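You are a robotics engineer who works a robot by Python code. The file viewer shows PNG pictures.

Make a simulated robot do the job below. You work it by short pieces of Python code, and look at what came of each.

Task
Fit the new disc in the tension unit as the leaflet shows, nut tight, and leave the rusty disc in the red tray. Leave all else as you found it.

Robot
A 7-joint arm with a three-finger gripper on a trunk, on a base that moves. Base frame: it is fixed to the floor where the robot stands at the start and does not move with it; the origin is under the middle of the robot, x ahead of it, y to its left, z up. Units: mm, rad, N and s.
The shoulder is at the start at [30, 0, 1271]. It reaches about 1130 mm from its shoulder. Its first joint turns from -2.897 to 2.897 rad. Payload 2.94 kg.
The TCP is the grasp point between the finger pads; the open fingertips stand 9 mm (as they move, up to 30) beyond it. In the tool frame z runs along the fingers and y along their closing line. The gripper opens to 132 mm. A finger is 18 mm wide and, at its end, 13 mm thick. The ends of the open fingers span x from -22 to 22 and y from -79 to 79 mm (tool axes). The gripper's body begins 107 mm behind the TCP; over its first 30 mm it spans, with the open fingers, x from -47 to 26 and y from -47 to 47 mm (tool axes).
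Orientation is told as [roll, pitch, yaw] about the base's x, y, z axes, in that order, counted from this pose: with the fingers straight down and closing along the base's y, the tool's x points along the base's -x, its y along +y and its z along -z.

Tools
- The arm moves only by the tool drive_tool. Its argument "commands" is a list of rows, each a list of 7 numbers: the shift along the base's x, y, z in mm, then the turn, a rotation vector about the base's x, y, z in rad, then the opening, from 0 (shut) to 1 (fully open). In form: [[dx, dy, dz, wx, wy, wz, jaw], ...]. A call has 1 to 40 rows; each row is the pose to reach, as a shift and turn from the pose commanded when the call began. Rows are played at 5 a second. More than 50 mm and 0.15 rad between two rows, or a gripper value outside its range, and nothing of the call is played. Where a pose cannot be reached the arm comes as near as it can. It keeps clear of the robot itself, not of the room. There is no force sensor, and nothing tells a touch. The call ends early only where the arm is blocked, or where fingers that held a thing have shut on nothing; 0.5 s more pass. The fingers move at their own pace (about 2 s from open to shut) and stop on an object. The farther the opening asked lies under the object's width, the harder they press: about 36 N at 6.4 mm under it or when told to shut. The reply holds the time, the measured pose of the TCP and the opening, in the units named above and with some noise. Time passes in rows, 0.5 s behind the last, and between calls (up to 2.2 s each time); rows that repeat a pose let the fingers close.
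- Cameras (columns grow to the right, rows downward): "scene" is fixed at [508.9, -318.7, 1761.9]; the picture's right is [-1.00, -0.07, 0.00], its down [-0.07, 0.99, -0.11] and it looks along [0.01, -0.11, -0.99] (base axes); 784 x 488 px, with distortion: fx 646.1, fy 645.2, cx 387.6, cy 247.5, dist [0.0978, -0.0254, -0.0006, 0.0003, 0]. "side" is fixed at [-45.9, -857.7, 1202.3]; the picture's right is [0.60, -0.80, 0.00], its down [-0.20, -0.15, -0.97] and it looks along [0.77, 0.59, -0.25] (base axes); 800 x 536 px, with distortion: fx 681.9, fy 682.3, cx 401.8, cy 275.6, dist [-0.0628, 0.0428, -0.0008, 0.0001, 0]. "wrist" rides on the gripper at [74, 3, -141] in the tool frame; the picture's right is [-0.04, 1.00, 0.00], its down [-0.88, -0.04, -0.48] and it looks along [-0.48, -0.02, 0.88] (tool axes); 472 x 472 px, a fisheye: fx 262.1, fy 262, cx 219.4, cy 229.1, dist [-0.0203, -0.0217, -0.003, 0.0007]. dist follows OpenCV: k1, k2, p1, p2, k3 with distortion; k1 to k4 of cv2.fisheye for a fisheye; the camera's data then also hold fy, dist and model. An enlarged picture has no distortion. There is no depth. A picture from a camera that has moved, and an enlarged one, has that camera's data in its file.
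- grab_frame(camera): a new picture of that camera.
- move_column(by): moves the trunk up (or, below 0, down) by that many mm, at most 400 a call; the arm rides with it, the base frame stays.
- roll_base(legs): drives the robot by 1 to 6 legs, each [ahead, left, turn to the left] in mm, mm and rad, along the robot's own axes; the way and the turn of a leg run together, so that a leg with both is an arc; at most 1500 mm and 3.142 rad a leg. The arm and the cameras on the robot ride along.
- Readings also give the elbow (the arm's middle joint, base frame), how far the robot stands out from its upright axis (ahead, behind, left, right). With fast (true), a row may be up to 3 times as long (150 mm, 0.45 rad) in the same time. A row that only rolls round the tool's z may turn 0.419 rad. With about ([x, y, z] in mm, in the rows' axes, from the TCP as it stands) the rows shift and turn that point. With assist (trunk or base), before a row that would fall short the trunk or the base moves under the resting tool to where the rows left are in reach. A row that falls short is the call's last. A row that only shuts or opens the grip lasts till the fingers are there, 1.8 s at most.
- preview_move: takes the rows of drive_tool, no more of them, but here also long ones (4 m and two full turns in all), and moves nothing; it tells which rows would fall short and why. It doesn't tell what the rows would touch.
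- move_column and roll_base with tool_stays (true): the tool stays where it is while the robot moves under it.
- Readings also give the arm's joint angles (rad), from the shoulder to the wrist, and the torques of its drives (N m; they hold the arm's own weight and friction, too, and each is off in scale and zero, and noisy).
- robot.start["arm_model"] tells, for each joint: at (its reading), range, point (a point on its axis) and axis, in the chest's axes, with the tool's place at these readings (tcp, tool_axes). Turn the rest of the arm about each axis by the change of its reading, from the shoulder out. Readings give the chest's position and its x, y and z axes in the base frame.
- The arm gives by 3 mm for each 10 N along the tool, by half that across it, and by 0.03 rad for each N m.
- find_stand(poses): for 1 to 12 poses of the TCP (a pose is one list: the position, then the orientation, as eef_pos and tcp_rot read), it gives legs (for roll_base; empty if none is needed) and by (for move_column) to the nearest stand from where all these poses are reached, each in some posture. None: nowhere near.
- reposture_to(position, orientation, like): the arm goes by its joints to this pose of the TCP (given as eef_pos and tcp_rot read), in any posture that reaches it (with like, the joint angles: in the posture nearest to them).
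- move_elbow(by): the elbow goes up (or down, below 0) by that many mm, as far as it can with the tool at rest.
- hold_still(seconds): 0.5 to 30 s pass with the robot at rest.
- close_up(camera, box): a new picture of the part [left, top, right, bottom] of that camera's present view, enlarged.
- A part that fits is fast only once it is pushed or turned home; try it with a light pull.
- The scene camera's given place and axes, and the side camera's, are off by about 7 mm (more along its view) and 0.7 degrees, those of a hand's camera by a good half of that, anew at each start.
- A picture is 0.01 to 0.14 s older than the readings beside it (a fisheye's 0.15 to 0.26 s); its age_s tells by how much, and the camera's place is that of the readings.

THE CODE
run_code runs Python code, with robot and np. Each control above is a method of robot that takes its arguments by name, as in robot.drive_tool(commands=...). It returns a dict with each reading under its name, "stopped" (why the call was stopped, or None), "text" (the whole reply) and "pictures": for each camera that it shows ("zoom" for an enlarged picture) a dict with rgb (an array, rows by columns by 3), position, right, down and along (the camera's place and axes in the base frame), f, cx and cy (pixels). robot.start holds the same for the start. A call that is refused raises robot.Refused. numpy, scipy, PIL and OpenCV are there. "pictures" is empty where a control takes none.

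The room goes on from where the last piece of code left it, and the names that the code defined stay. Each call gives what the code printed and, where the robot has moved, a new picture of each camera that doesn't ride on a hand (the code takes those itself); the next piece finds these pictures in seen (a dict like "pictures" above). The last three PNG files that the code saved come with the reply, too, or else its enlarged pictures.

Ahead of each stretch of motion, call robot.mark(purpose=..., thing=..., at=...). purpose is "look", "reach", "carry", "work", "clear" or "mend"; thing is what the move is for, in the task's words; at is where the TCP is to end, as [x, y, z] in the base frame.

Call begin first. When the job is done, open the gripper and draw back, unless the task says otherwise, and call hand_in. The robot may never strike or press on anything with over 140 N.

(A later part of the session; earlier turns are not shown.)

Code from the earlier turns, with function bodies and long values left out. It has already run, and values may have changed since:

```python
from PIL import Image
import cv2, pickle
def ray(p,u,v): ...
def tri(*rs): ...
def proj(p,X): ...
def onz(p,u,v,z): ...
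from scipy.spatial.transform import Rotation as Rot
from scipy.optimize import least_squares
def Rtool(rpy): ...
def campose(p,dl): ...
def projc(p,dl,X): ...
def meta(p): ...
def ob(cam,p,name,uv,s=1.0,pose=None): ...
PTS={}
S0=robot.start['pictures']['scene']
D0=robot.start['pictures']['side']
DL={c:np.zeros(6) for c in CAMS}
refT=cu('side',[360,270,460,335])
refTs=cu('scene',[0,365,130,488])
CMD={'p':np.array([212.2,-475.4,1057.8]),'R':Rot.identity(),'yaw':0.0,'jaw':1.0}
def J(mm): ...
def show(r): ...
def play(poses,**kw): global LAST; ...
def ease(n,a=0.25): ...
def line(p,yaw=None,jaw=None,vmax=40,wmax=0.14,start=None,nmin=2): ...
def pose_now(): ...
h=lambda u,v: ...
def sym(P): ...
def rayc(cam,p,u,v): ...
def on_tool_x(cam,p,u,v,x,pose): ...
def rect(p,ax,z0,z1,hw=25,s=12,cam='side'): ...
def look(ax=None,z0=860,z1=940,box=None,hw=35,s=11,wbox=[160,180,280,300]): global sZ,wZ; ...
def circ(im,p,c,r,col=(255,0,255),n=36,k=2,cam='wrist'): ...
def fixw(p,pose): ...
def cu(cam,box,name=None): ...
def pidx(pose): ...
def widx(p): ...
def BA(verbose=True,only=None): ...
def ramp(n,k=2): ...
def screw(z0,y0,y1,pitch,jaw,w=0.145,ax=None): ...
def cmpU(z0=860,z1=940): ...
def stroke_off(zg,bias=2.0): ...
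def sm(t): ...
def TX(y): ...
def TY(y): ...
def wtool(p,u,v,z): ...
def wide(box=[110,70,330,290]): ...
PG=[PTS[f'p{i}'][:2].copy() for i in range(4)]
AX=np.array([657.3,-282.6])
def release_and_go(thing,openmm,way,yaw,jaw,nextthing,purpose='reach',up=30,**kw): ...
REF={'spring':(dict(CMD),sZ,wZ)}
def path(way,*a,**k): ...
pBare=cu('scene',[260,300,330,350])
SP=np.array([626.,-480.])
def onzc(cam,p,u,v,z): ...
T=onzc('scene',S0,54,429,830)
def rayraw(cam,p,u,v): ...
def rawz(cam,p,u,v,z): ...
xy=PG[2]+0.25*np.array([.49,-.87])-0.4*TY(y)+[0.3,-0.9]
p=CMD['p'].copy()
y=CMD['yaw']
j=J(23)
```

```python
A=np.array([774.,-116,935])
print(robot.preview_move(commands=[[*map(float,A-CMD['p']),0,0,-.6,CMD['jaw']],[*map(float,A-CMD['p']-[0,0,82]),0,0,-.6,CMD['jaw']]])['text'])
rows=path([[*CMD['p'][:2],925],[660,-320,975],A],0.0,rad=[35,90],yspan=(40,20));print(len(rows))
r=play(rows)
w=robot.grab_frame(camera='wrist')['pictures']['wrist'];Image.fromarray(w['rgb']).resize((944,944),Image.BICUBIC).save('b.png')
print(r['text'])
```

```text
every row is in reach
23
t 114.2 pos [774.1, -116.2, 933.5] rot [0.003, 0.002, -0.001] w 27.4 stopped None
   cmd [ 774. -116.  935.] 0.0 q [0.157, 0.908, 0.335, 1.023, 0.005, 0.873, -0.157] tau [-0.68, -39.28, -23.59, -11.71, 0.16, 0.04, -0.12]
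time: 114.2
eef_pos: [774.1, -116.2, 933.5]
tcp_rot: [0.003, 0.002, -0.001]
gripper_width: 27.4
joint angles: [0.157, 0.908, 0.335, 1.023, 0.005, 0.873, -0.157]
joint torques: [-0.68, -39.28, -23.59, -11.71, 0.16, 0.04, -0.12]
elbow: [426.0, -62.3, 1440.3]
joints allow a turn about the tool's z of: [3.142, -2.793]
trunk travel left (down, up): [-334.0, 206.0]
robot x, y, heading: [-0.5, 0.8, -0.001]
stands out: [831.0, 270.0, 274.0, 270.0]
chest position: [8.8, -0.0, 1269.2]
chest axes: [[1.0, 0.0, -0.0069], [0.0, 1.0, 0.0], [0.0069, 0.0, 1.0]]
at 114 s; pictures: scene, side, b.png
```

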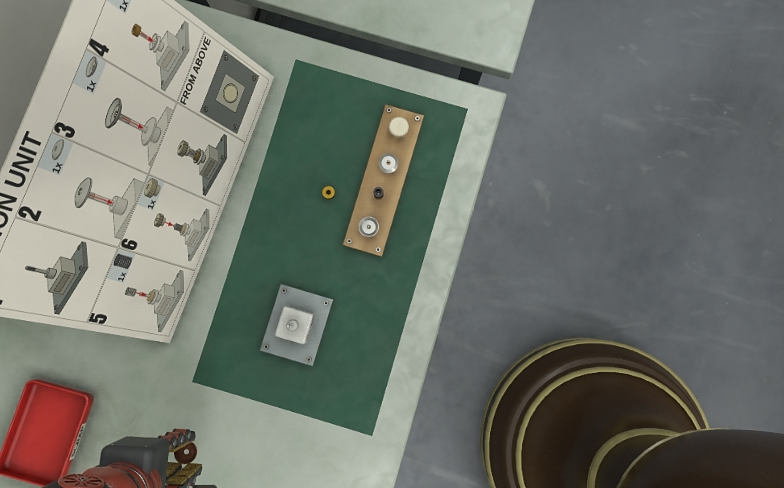

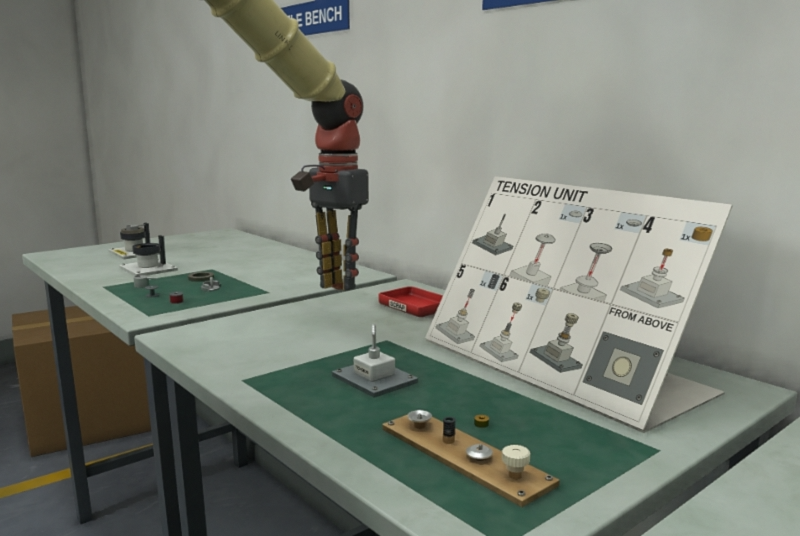

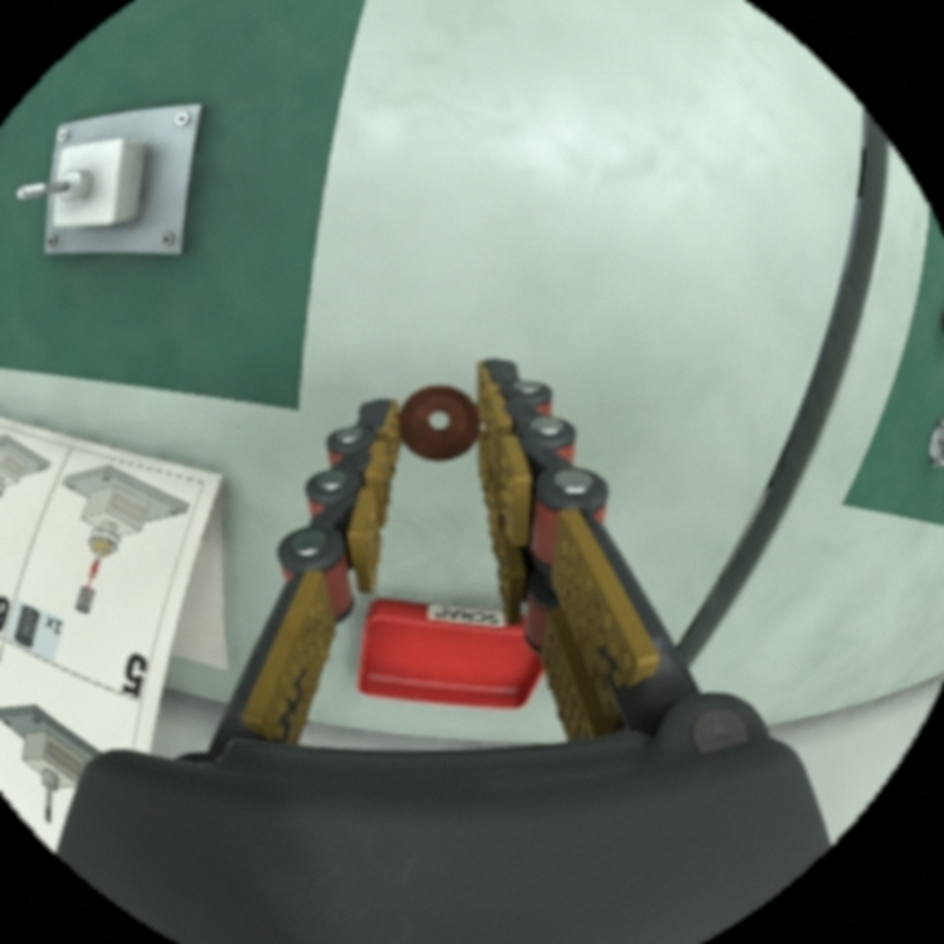

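```python
back=[onzc('side',refT,370,80,819),onzc('side',refT,680,168,819)];print('table back edge',back)
pAll=cu('scene',[345,110,425,175]);pAll2=cu('scene',[310,178,410,242]);sAll=cu('side',[448,425,536,484])
assert back[1][0]>1075
r=robot.roll_base(legs=[[210,0,0]]);LAST=r;print(r['text'])
wT=cu('wrist',[120,110,320,290],'b.png')
sT=cu('side',[360,250,470,325],'a.png')
```

```text
table back edge [array([1160.03,   30.79,  819.  ]), array([1132.08,  -92.76,  819.  ])]
time: 116.8
eef_pos: [982.5, -118.0, 935.9]
tcp_rot: [0.004, 0.003, -0.005]
gripper_width: 27.4
joint angles: [0.157, 0.902, 0.337, 1.03, 0.005, 0.871, -0.159]
joint torques: [-0.8, -39.98, -23.78, -11.58, -0.15, 0.21, 0.03]
elbow: [637.9, -64.0, 1445.8]
trunk travel left (down, up): [-334.0, 206.0]
robot x, y, heading: [208.2, -3.3, -0.006]
stands out: [831.0, 284.0, 274.0, 270.0]
chest position: [220.5, -0.6, 1270.0]
chest axes: [[1.0, -0.0042, -0.0076], [0.0042, 1.0, 0.0001], [0.0076, -0.0001, 1.0]]
at 117 s; pictures: scene, side, b.png, a.png
```

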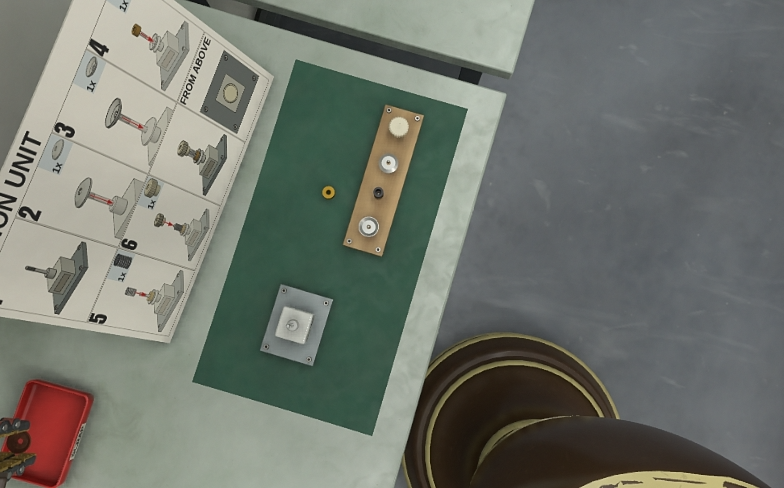

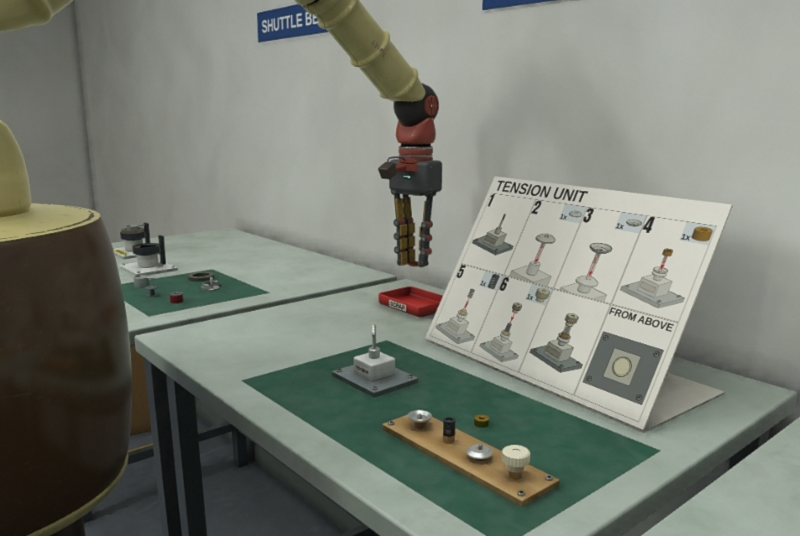

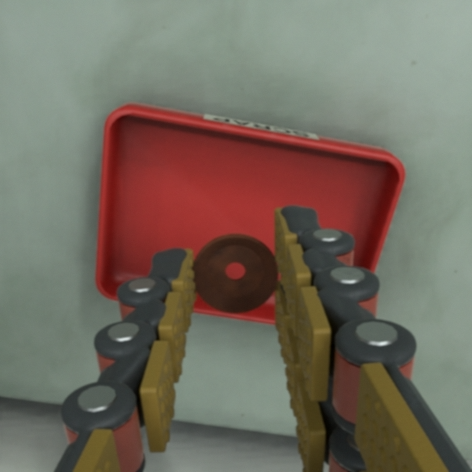

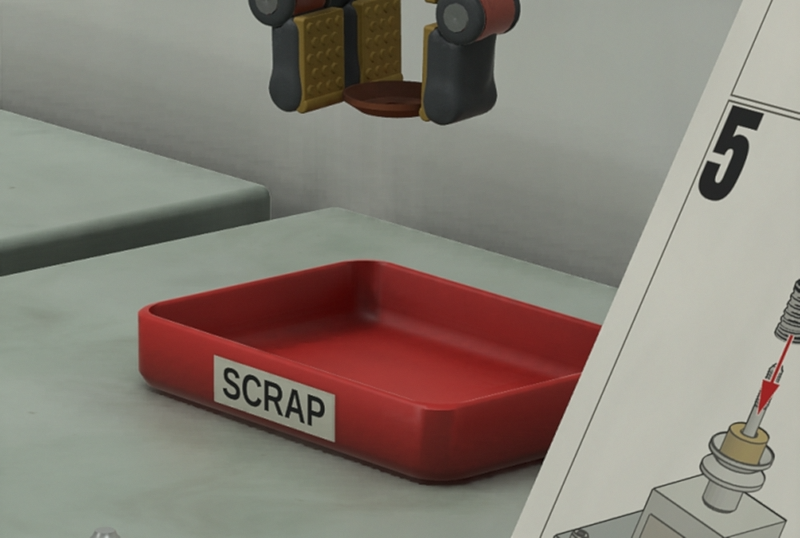

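```python
CMD['p']=np.array([982.5,-118.0,935.0]);CMD['yaw']=-0.004
pT=cu('scene',[0,400,100,470],'c.png')
print('disc',tri(rayraw('scene',seen['scene'],19,443),rayc('side',sT,388,93)))
r=play(path([[984,-117.5,856.0]],0.0,acc=6))
wT=cu('wrist',[120,130,320,300],'b.png')
sT=cu('side',[360,260,460,328],'a.png')
```

```text
disc (array([ 981.18, -117.99,  909.28]), [0.2866281851460116, 0.2866281851458731])
t 119.8 pos [984.6, -118.0, 855.7] rot [0.004, 0.003, -0.005] w 27.4 stopped None
   cmd [ 984.  -117.5  856. ] 0.0 q [0.155, 1.038, 0.346, 0.948, 0.005, 0.806, -0.157] tau [0.48, -41.15, -22.12, -10.78, -0.12, 0.06, -0.21]
at 120 s; pictures: scene, side, c.png, b.png, a.png
```

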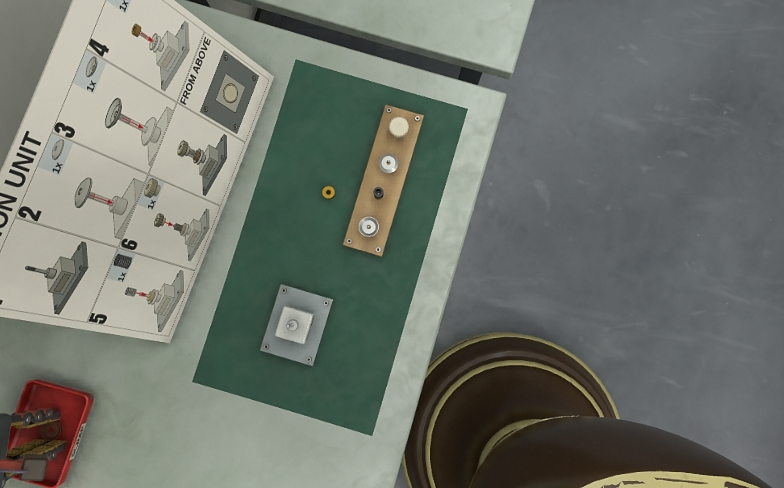

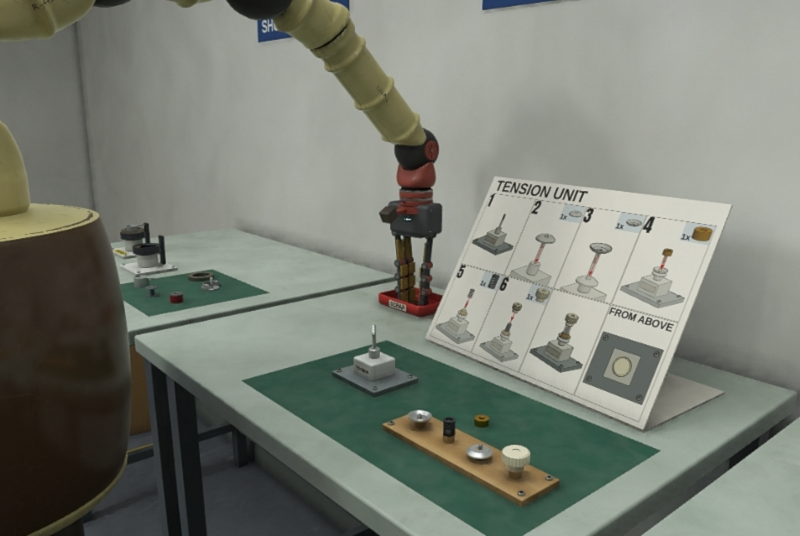

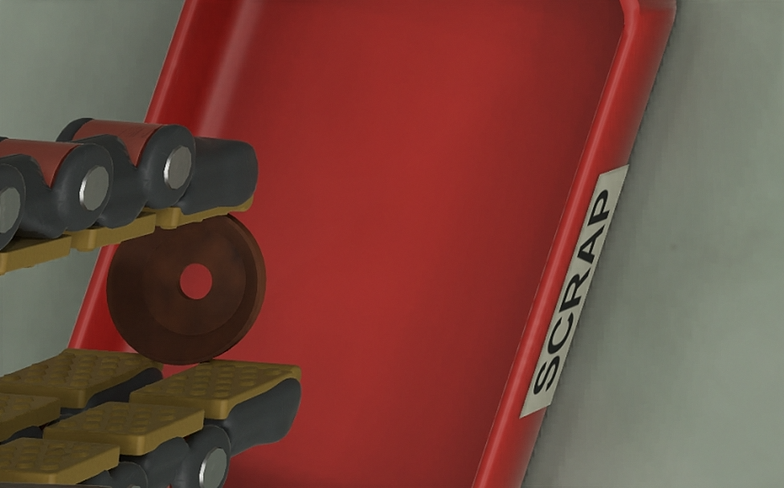

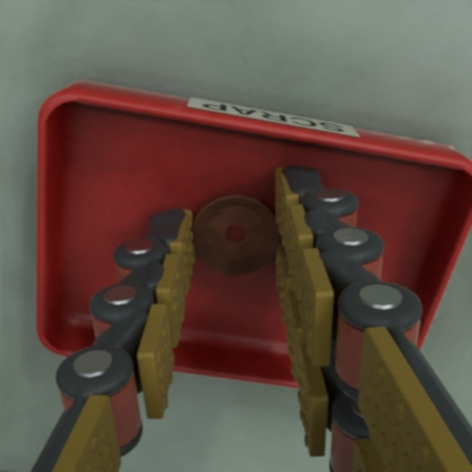

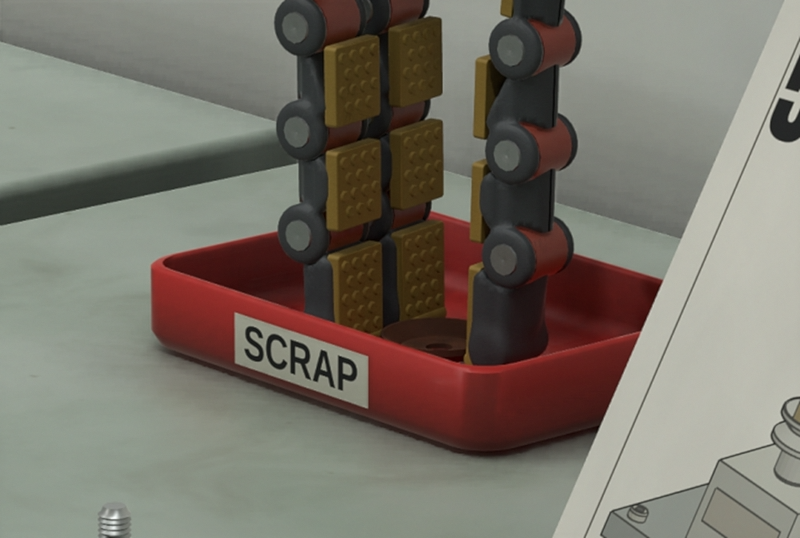

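```python
def top(p,c,z,hw=18,s=12,cam='scene'):
    us=np.arange(-hw*s,hw*s+1)/s;U,V=np.meshgrid(us,us)
    X=np.stack([c[0]+U.ravel(),c[1]-V.ravel(),np.full(U.size,z)],1)
    uv=projc(p,DL[cam],X).reshape(*U.shape,2).astype(np.float32)
    im=cv2.remap(np.ascontiguousarray(p['rgb']),uv[...,0],uv[...,1],cv2.INTER_CUBIC)
    return im
def fitcirc(im,r,s=12,c0=(0,0),win=1.5,angs=None,sign=0):
    g=cv2.GaussianBlur(im.astype(np.float32),(0,0),1.5);n=im.shape[0]//2;c=np.array(c0,float)
    from scipy.ndimage import map_coordinates as mc
    angs=np.linspace(0,2*np.pi,90,endpoint=False) if angs is None else angs
    for it in range(3):
        rr=np.arange(r-win,r+win,0.04);P=[]
        for a in angs:
            x=c[0]+rr*np.cos(a);y=c[1]+rr*np.sin(a)
            v=np.stack([mc(g[...,k],[n-y*s,n+x*s],order=1) for k in range(3)],1);dv=np.gradient(v,axis=0)
            k=np.argmax(np.linalg.norm(dv,axis=1) if sign==0 else sign*dv.sum(1));P.append((x[k],y[k]))
        P=np.array(P);f=least_squares(lambda q:np.hypot(*(P-q[:2]).T)-q[2],[*c,r],loss='cauchy',f_scale=.1);c=f.x[:2];r=f.x[2];win=max(.5,win/2)
    return c,r,np.median(np.abs(f.fun))
ims=[]
for nm,p_,c,z,r_ in[('lower',pAll,PG[2],834.8,14.5),('new',pAll2,PG[0],841.5,14.5),('spring',pAll2,PG[1],855,7.1),('spacer',pAll2,SP,828.4,9),('nut',pAll,PG[3],855.5,14.1),('stud',pBare,AX,903.1,2)]:
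    im=top(p_,c,z);e=fitcirc(im,r_,win=2.5 if r_>3 else .8);print(nm,c+e[0],e)
    cv2.circle(im,(int(216+e[0][0]*12),int(216-e[0][1]*12)),int(e[1]*12),(255,0,255),1);cv2.drawMarker(im,(216,216),(255,0,0),0,8);ims.append(im)
Image.fromarray(np.vstack([np.hstack(ims[:3]),np.hstack(ims[3:])])).save('a.png')
```

```text
lower [ 539.1  -525.43] (array([-0.12,  1.4 ]), np.float64(14.507031117228857), np.float64(0.020186692975247666))
new [ 561.9  -429.47] (array([ 0.06, -0.04]), np.float64(14.486014142630458), np.float64(0.019096210582993045))
spring [ 550.6  -478.46] (array([ 0.04, -0.38]), np.float64(7.2627912339968095), np.float64(0.02466756186088581))
spacer [ 624.78 -478.42] (array([-1.22,  1.58]), np.float64(9.002979446832775), np.float64(0.01422519348790452))
nut [ 527.1  -575.39] (array([-0.78, -0.13]), np.float64(14.036710988343424), np.float64(0.17907407792128183))
stud [ 657.33 -282.6 ] (array([0.03, 0.  ]), np.float64(1.9914830630933056), np.float64(0.01855489869832816))
at 120 s; pictures: a.png
```

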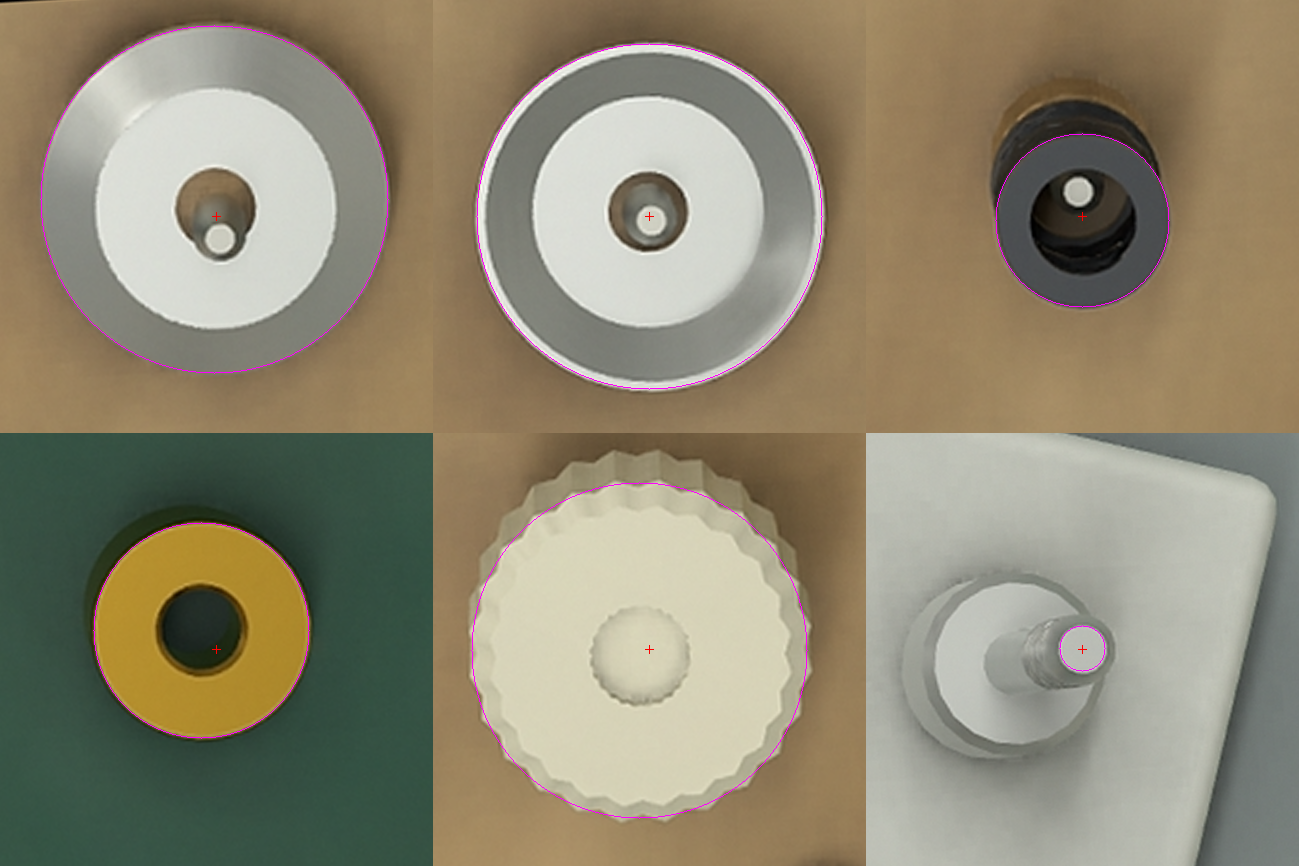

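```python
r=play([(CMD['p']+[0,0,-1.6],CMD['yaw'],CMD['jaw'])])
y=0.6;LOW=np.array([539.1,-525.5]);xy=LOW-0.4*TY(y)+[0.8,-0.5]
r=release_and_go('rusty disc',39,[[984,-117.5,925],[770,-150,975],[*xy,935],[*xy,866]],y,J(39),'lower disc',rad=[35,80,35],up=45)
im=look(PG[2],820,880)
pT=cu('scene',[0,365,130,488],'c.png')
```

```text
t 120.4 pos [984.4, -118.4, 853.9] rot [0.004, 0.003, -0.005] w 27.4 stopped None
   cmd [ 984.  -117.5  854.4] 0.0 q [0.155, 1.04, 0.346, 0.948, 0.005, 0.805, -0.159] tau [-0.39, -41.3, -22.82, -10.34, -0.02, 0.22, -0.18]
t 121.2 pos [984.1, -117.8, 853.9] rot [0.004, 0.003, -0.005] w 39.0 stopped None
   cmd [ 984.  -117.5  854.4] 0.0 q [0.155, 1.04, 0.346, 0.948, 0.005, 0.806, -0.157] tau [0.28, -40.8, -22.57, -11.8, -0.03, 0.12, -0.02]
30
t 127.5 pos [539.0, -526.6, 866.3] rot [0.003, 0.001, 0.6] w 39.0 stopped None
   cmd [ 540.13 -526.33  866.  ] 0.6 q [1.052, 0.667, 0.586, 1.377, 0.002, 0.511, -1.658] tau [-0.05, -33.46, -19.78, -8.65, 0.07, 0.02, -0.13]
right [ 0.49 -0.87  0.  ] elev 27.286440949158806 centre px 385 z1 880 s 11
at 128 s; pictures: scene, side, a.png, b.png, c.png
```

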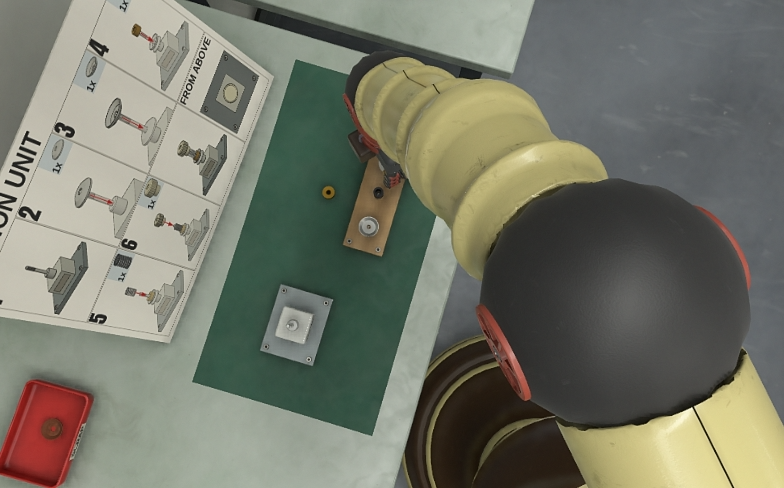

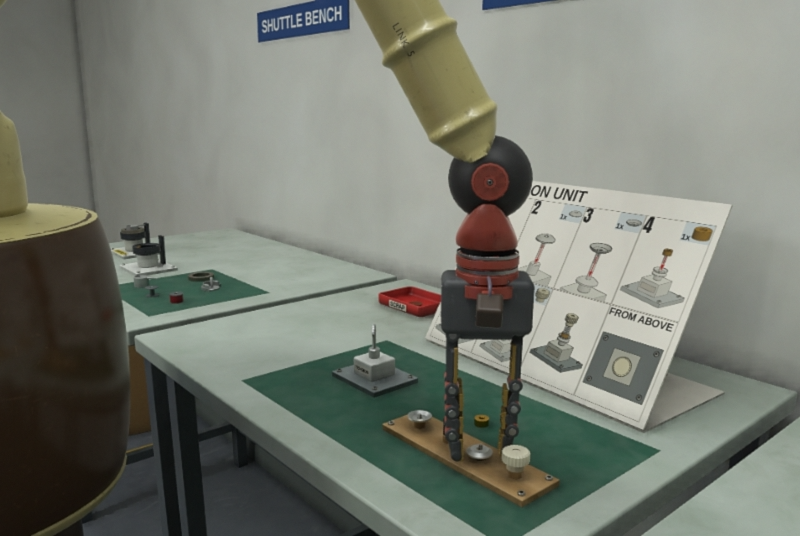

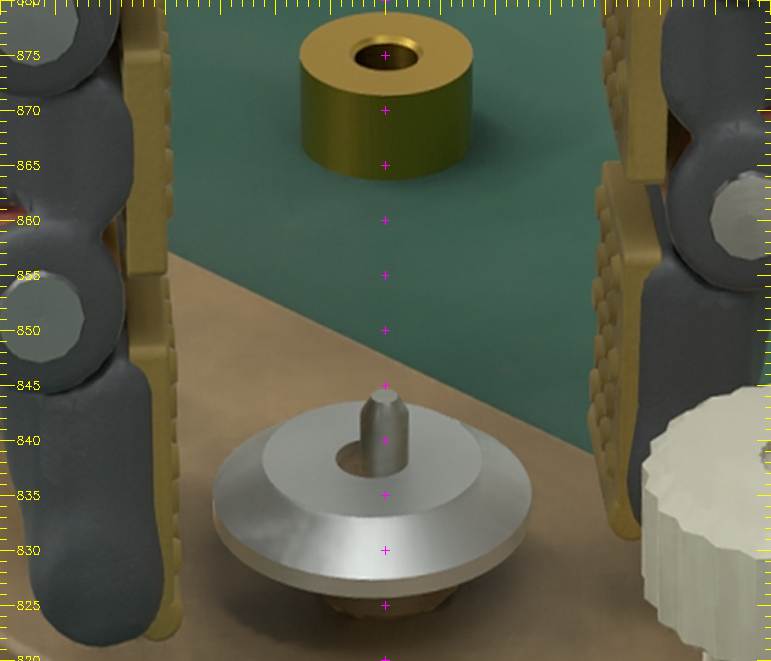

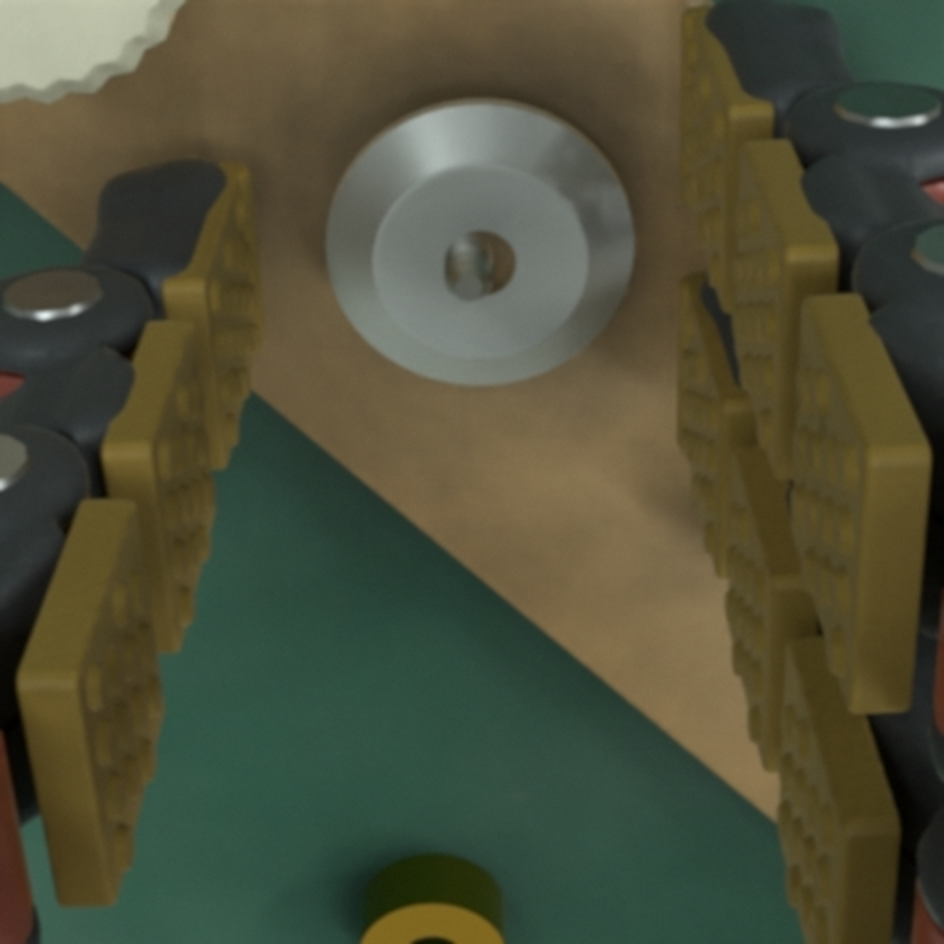

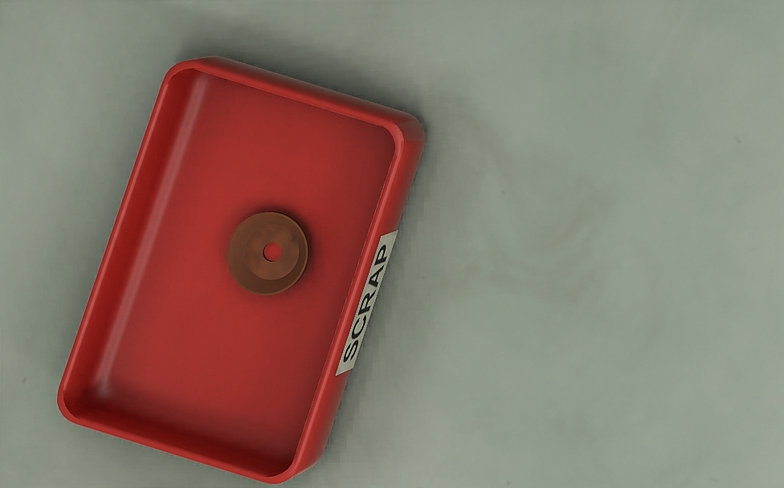

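```python
p=CMD['p'].copy();y=CMD['yaw'];j0=CMD['jaw'];j=J(21)
g=p+[0,0,-5.2]
r=play([(p+[0,0,z],y,j0) for z in(-1.5,-3.7,-5,-5.2)]+[(g,y,j)])
im=look(PG[2],820,880);Image.fromarray(rect(sZ,PG[2],820,880,35,11)).save('c.png');REF['lowpeg']=(dict(CMD),sZ,wZ)
assert 26<r['gripper_width']<30
y=0.68;xy=AX-0.4*TY(y)+[0.3,0]
robot.mark(purpose='carry',thing='lower disc',at=[*map(float,xy),891.3])
rows=path([[*g[:2],925],[*xy,965],[*xy,929.5]],y,rad=[35,22],acc=5,v0=1,yspan=(40,40));print(len(rows))
r=play(rows)
im=look(AX,880,940,wbox=[185,175,255,245])
```

```text
t 130.5 pos [539.4, -529.5, 860.0] rot [0.004, 0.001, 0.6] w 28.2 stopped None
   cmd [ 540.13 -526.33  860.8 ] 0.6 q [1.051, 0.677, 0.586, 1.37, 0.0, 0.51, -1.655] tau [-0.31, -33.43, -20.96, -7.67, -0.01, 0.08, -0.12]
right [ 0.49 -0.87  0.  ] elev 27.286440949158806 centre px 385 z1 880 s 11
right [ 0.49 -0.87  0.  ] elev 27.286440949158806 centre px 385 z1 880 s 11
22
t 135.0 pos [657.7, -285.4, 929.1] rot [0.003, 0.002, 0.681] w 28.2 stopped None
   cmd [ 657.85 -282.91  929.5 ] 0.68 q [0.595, 0.361, 0.67, 1.681, 0.002, 0.429, -1.278] tau [-0.7, -27.04, -18.41, -6.47, -0.01, 0.1, -0.04]
right [ 0.63 -0.77  0.  ] elev 17.58641857450759 centre px 385 z1 940 s 11
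at 135 s; pictures: scene, side, c.png, a.png, b.png
```

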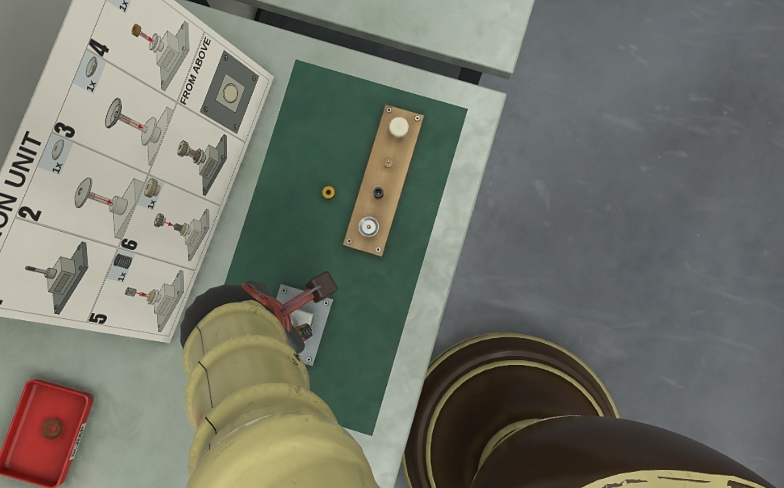

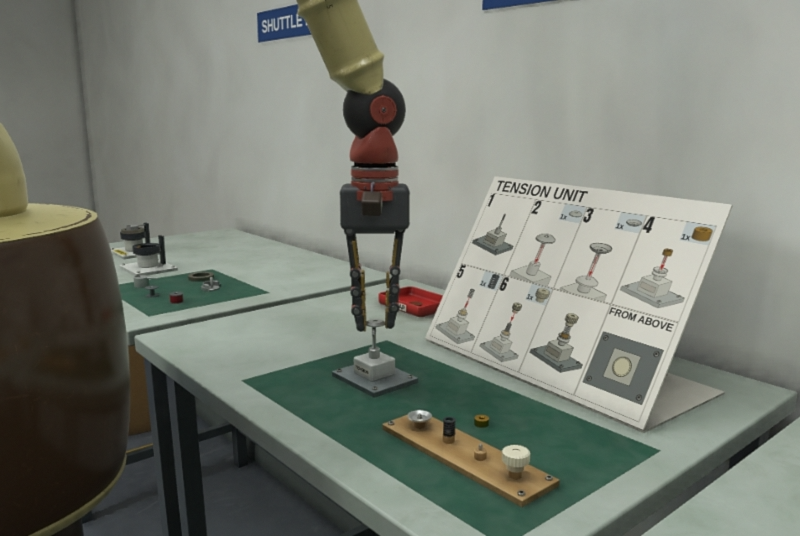

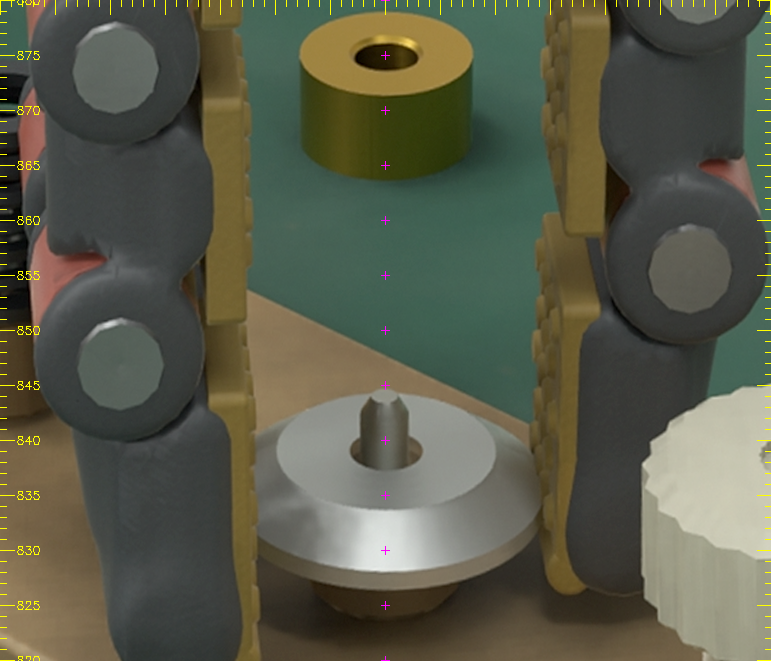

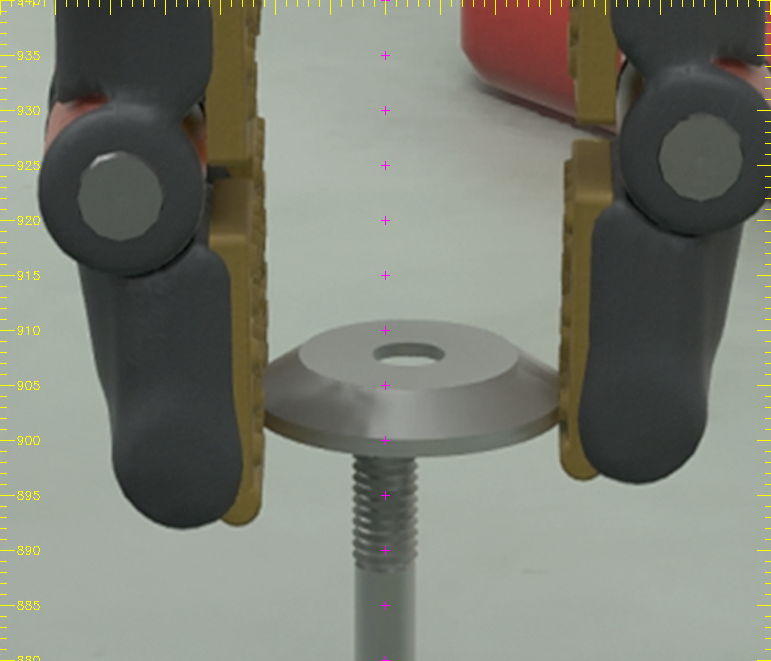

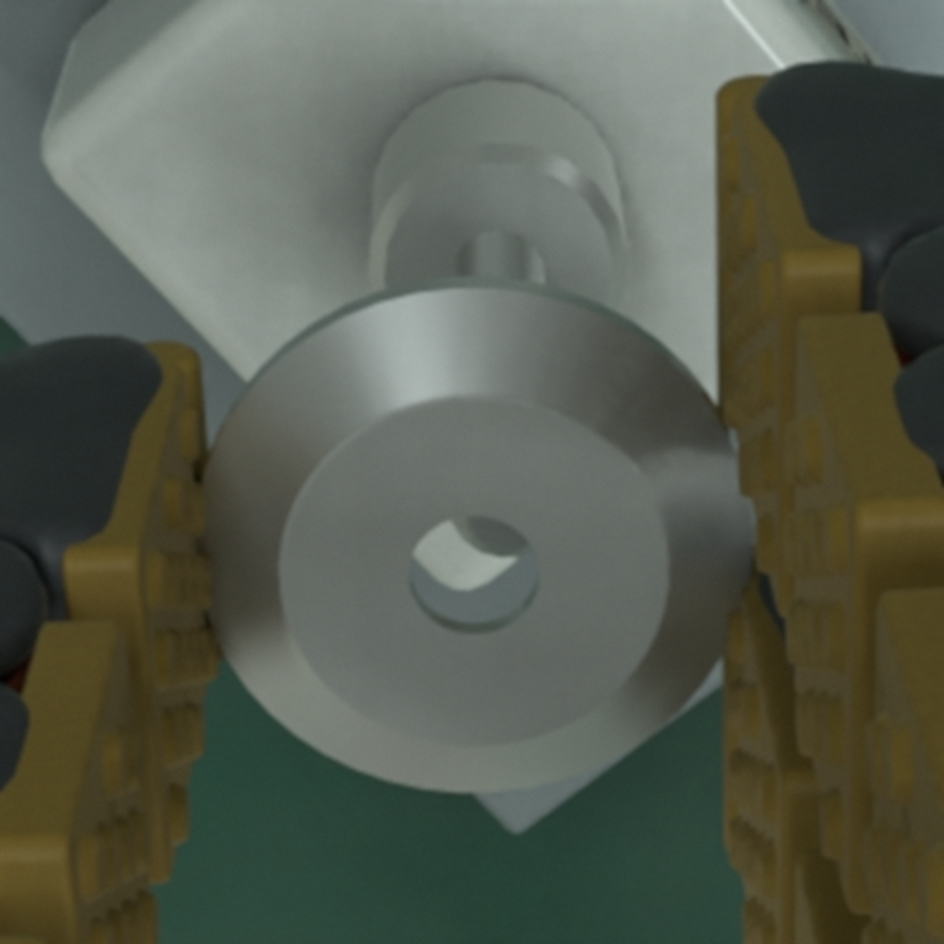

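```python
from scipy.ndimage import map_coordinates as mc
def find_screws(w,names):
    g=w['rgb'].astype(np.float32).mean(2);out=[]
    t=np.linspace(0,2*np.pi,24,endpoint=False)
    for n in names:
        c=projc(w,DL['wrist'],PTS[n])
        if not(12<c[0]<460 and 12<c[1]<460): continue
        ring=lambda r:projc(w,DL['wrist'],PTS[n]+r*np.stack([np.cos(t),np.sin(t),0*t],1))-c
        a,b=ring(1.0),ring(2.5)
        def sc(q):
            va=mc(g,[q[1]+a[:,1],q[0]+a[:,0]],order=1);vb=mc(g,[q[1]+b[:,1],q[0]+b[:,0]],order=1);dd=vb-va;return dd.mean()-dd.std()
        best=max(((sc(c+[i,k]),i,k) for i in np.arange(-8,8.1,.5) for k in np.arange(-8,8.1,.5)));q=c+best[1:]
        best=max(((sc(q+[i,k]),i,k) for i in np.arange(-.5,.51,.1) for k in np.arange(-.5,.51,.1)));q=q+best[1:]
        if best[0]>25: out.append((PTS[n],w,q,0.3))
        print('  ',n,q-c,round(best[0]))
    return out
def unrect(p,ax,z1,hw,s,x,y):
    o,R=campose(p,DL['side']);v=np.array(ax)-o[:2];v/=np.linalg.norm(v)
    return projc(p,DL['side'],np.array([ax[0],ax[1],z1-y/s])+(x/s-hw)*np.array([v[1],-v[0],0]))
def solve_held(wuv,suv,zt,fixed,wz=None,sz=None,szt=0.6):
    wz=wz or wZ;sz=sz or sZ;P=pose_now()
    def f(x,det=False):
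        o=P[0]+x[:3];R=Rot.from_rotvec(x[3:6]*1e-3).as_matrix()@P[1];e=x[6:9]
        if det: return o,R,e
        r=list(x[:3]/2)+list(x[3:6]/[1.5,1.5,3])+[(e[2]-zt)/szt]
        r+=list((projc(wz,DL['wrist'],P[0]+P[1]@e)-h(*wuv))/.7)+list((projc(sz,DL['side'],o+R@e)-suv)/.7)
        for X,w,uv,s in fixed: r+=list((projc(w,DL['wrist'],P[0]+P[1]@(R.T@(X-o)))-uv)/s)
        return np.array(r)
    s=least_squares(f,[0,0,0,0,0,0,0,0,zt]);o,R,e=f(s.x,True);W=o+R@e
    print('res',s.fun[6:]);print('hand',o,'hand-cmd',o-CMD['p'],'drot',s.x[3:6],'in tool',e,'held',W,'off axis',W[:2]-AX);return W
UN=['scrF','scrL','scrR','scrB']
ww=cu('wrist',[120,100,320,300]);fx=find_screws(ww,UN)
suv=unrect(sZ,AX,940,35,11,409,354.5)
W=solve_held((474,573),suv,22.0,fx)
im=np.array(Image.fromarray(wZ['rgb']).resize((944,944),Image.BICUBIC))
Image.fromarray(np.clip((im[470:670,380:580].astype(float)-60)*2.2,0,255).astype(np.uint8)).resize((800,800),Image.BICUBIC).save('b.png')
W=solve_held((474,573),suv,22.0,[(np.array([*AX,901.2]),wZ,np.array(h(510,503)),1.0)])
print(LAST['text'])
```

```text
scrF [-1.  -1.7] 114
   scrL [-0.3 -3.7] 29
   scrR [ 0.4 -1.6] 70
   scrB [-8.5  7.7] 2
res [ 1.78 -0.48 -0.06 -0.74 -0.38  0.64 -1.25  0.31  1.61 -0.09  0.18]
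hand [ 658.3  -285.19  930.59] hand-cmd [ 0.45 -2.27  1.09] drot [ 1.55  0.66 -6.83] in tool [-1.8   0.45 23.07] held [ 659.34 -283.65  907.52] off axis [ 2.04 -1.05]
res [ 0.07 -0.5   0.02 -0.78  0.    0.74  0.  ]
hand [ 658.7  -284.84  929.52] hand-cmd [ 0.84 -1.93  0.02] drot [ 0.09  0.05 -0.07] in tool [-1.31  0.46 22.04] held [ 659.35 -283.64  907.48] off axis [ 2.05 -1.04]
time: 135.0
eef_pos: [657.7, -285.4, 929.1]
tcp_rot: [0.003, 0.002, 0.681]
gripper_width: 28.2
joint angles: [0.595, 0.361, 0.67, 1.681, 0.002, 0.429, -1.278]
joint torques: [-0.7, -27.04, -18.41, -6.47, -0.01, 0.1, -0.04]
elbow: [480.0, -163.8, 1557.9]
joints allow a turn about the tool's z of: [4.189, -1.745]
trunk travel left (down, up): [-334.0, 206.0]
robot x, y, heading: [207.8, -3.3, -0.006]
stands out: [516.0, 285.0, 271.0, 349.0]
chest position: [216.5, -2.1, 1269.4]
chest axes: [[1.0, -0.0041, -0.0042], [0.0041, 1.0, 0.0015], [0.0042, -0.0015, 1.0]]
at 135 s; pictures: b.png
```

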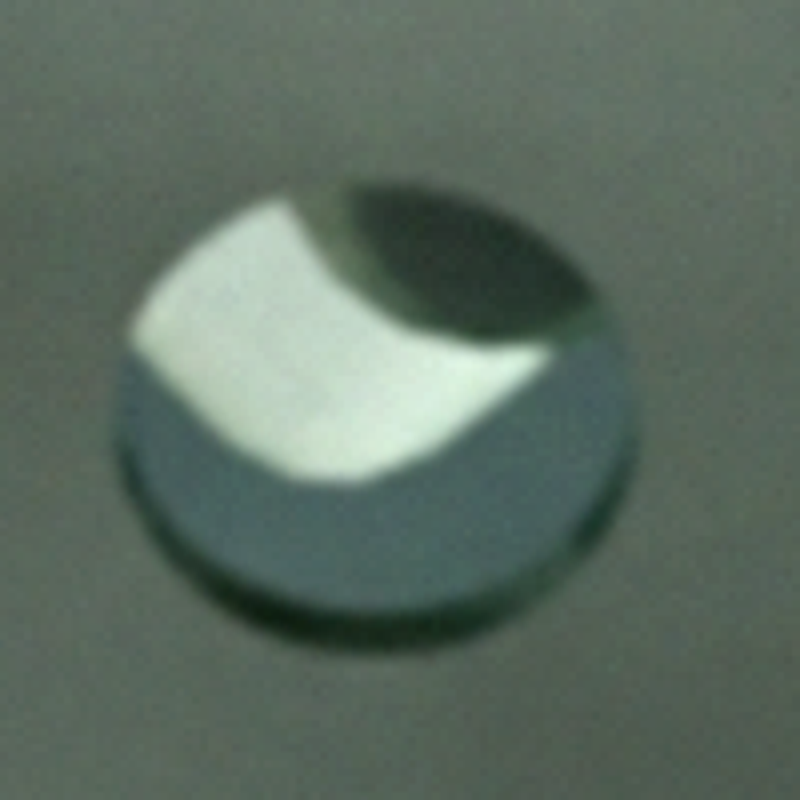

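```python
p=CMD['p'].copy();y=CMD['yaw'];j=CMD['jaw'];c=np.array([-2.05,1.05])
r=play([(p+[*(a*c),z],y,j) for a,z in((.5,-.4),(1,-1.2),(1,-2.4),(1,-3.8),(1,-5),(1,-5.4),(1,-5.5))])
im=look(AX,880,940,wbox=[185,175,255,245])
```

```text
t 136.5 pos [656.7, -284.2, 924.5] rot [0.003, 0.002, 0.681] w 28.2 stopped None
   cmd [ 655.8  -281.86  924.  ] 0.68 q [0.595, 0.367, 0.677, 1.681, 0.002, 0.415, -1.279] tau [-0.08, -26.79, -19.03, -6.19, 0.04, 0.14, -0.11]
right [ 0.63 -0.77  0.  ] elev 17.58641857450759 centre px 385 z1 940 s 11
at 137 s; pictures: scene, side, a.png, b.png
```

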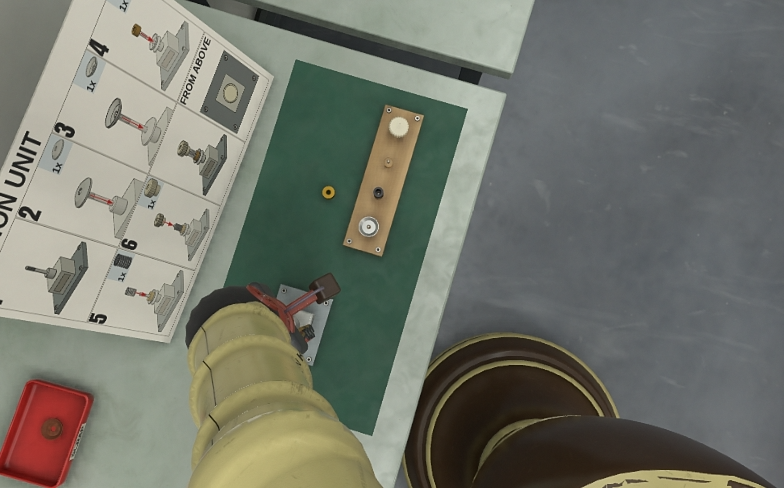

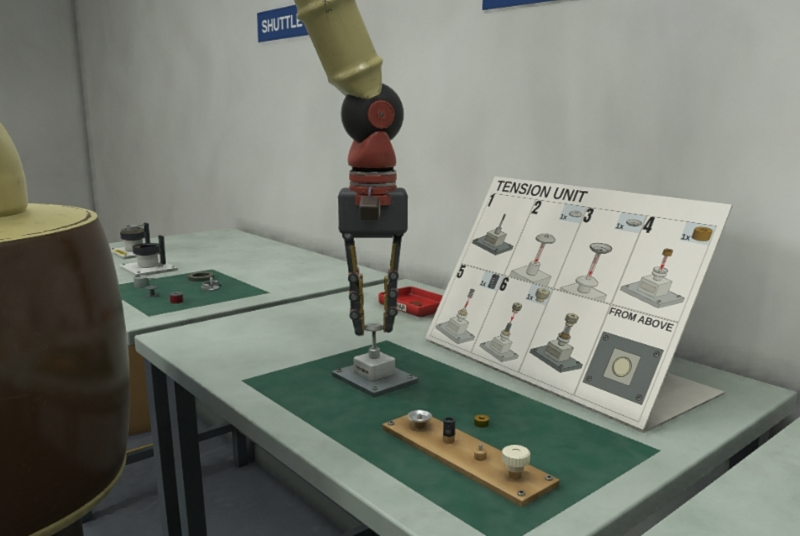

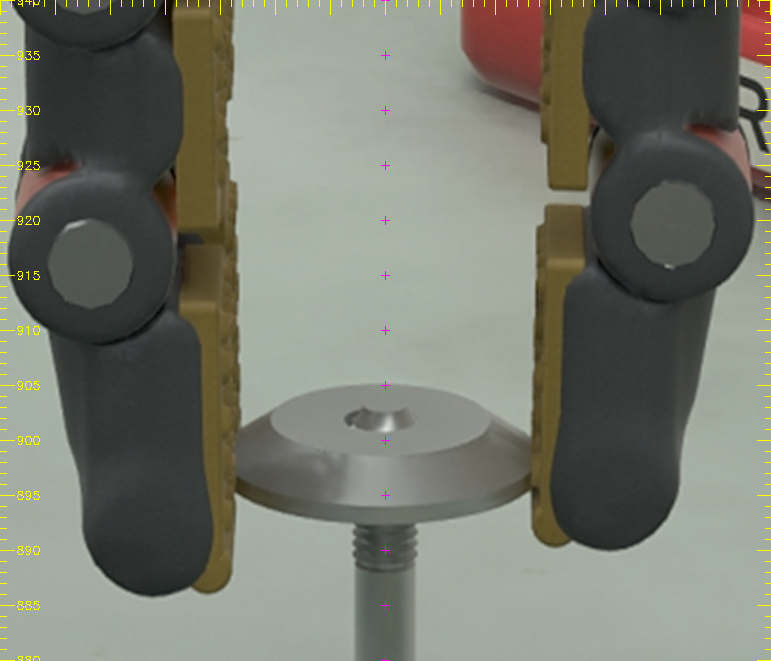

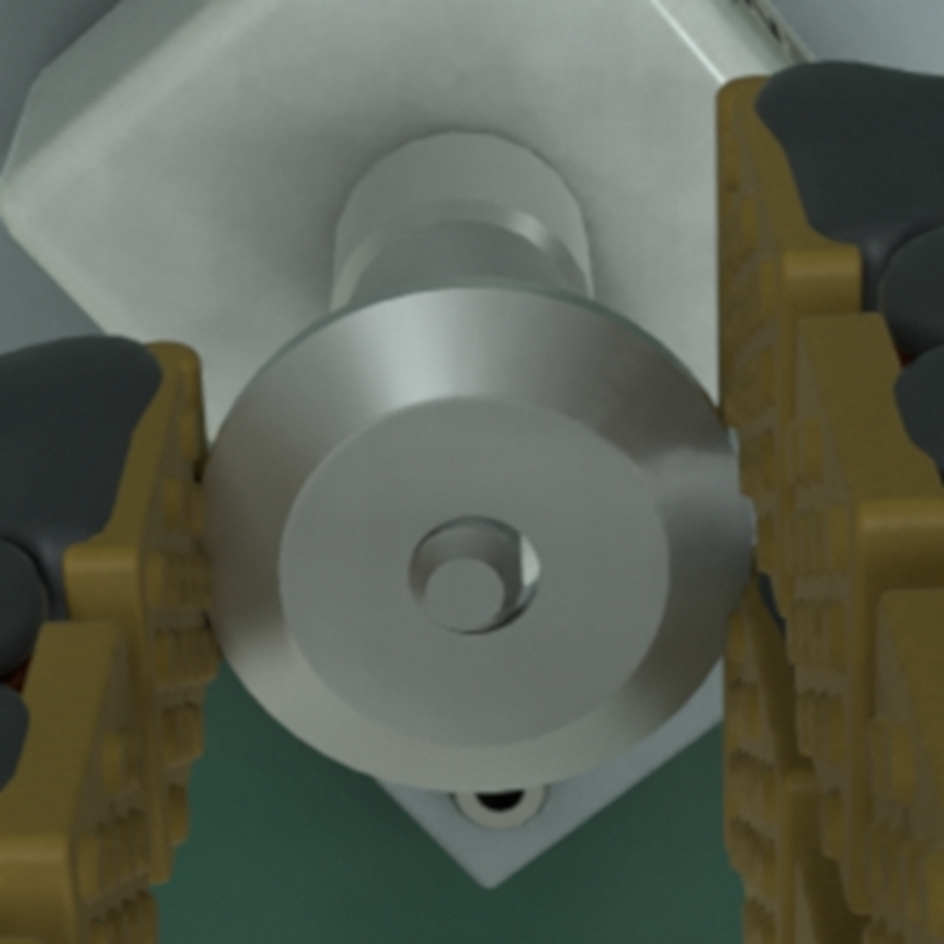

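```python
W=solve_held((474,573),unrect(sZ,AX,940,35,11,380.5,419.5),22.3,[(np.array([*AX,903.1]),wZ,np.array(h(464,595)),0.7)])
p=CMD['p'].copy();y=CMD['yaw'];j=CMD['jaw'];c=AX-W[:2];zs=p[2]-(W[2]-868.6);print(c,zs)
a=p+[*c,-.3]
rows=[(a,y,j)]+path([[*a[:2],zs-1.5]],start=(a,y,j),vmax=5,acc=2,v0=1)
r=play(rows)
im=look(AX,850,910,wbox=[185,175,255,245])
```

```text
res [-0.04 -0.45  0.03 -0.69  0.03  0.46 -0.04]
hand [ 655.69 -283.96  924.38] hand-cmd [-0.12 -2.1   0.38] drot [-0.01  0.    0.05] in tool [-1.43  0.46 22.27] held [ 656.43 -282.69  902.1 ] off axis [-0.87 -0.09]
[0.87 0.09] 890.5006510661427
t 139.2 pos [657.4, -284.0, 891.0] rot [0.001, 0.0, 0.681] w 28.2 stopped None
   cmd [ 656.67 -281.78  889.  ] 0.68 q [0.595, 0.429, 0.7, 1.644, 0.007, 0.365, -1.283] tau [0.3, -25.5, -15.55, -5.02, -0.14, 0.14, -0.12]
right [ 0.63 -0.77  0.  ] elev 19.278606710110793 centre px 385 z1 910 s 11
at 139 s; pictures: scene, side, a.png, b.png
```

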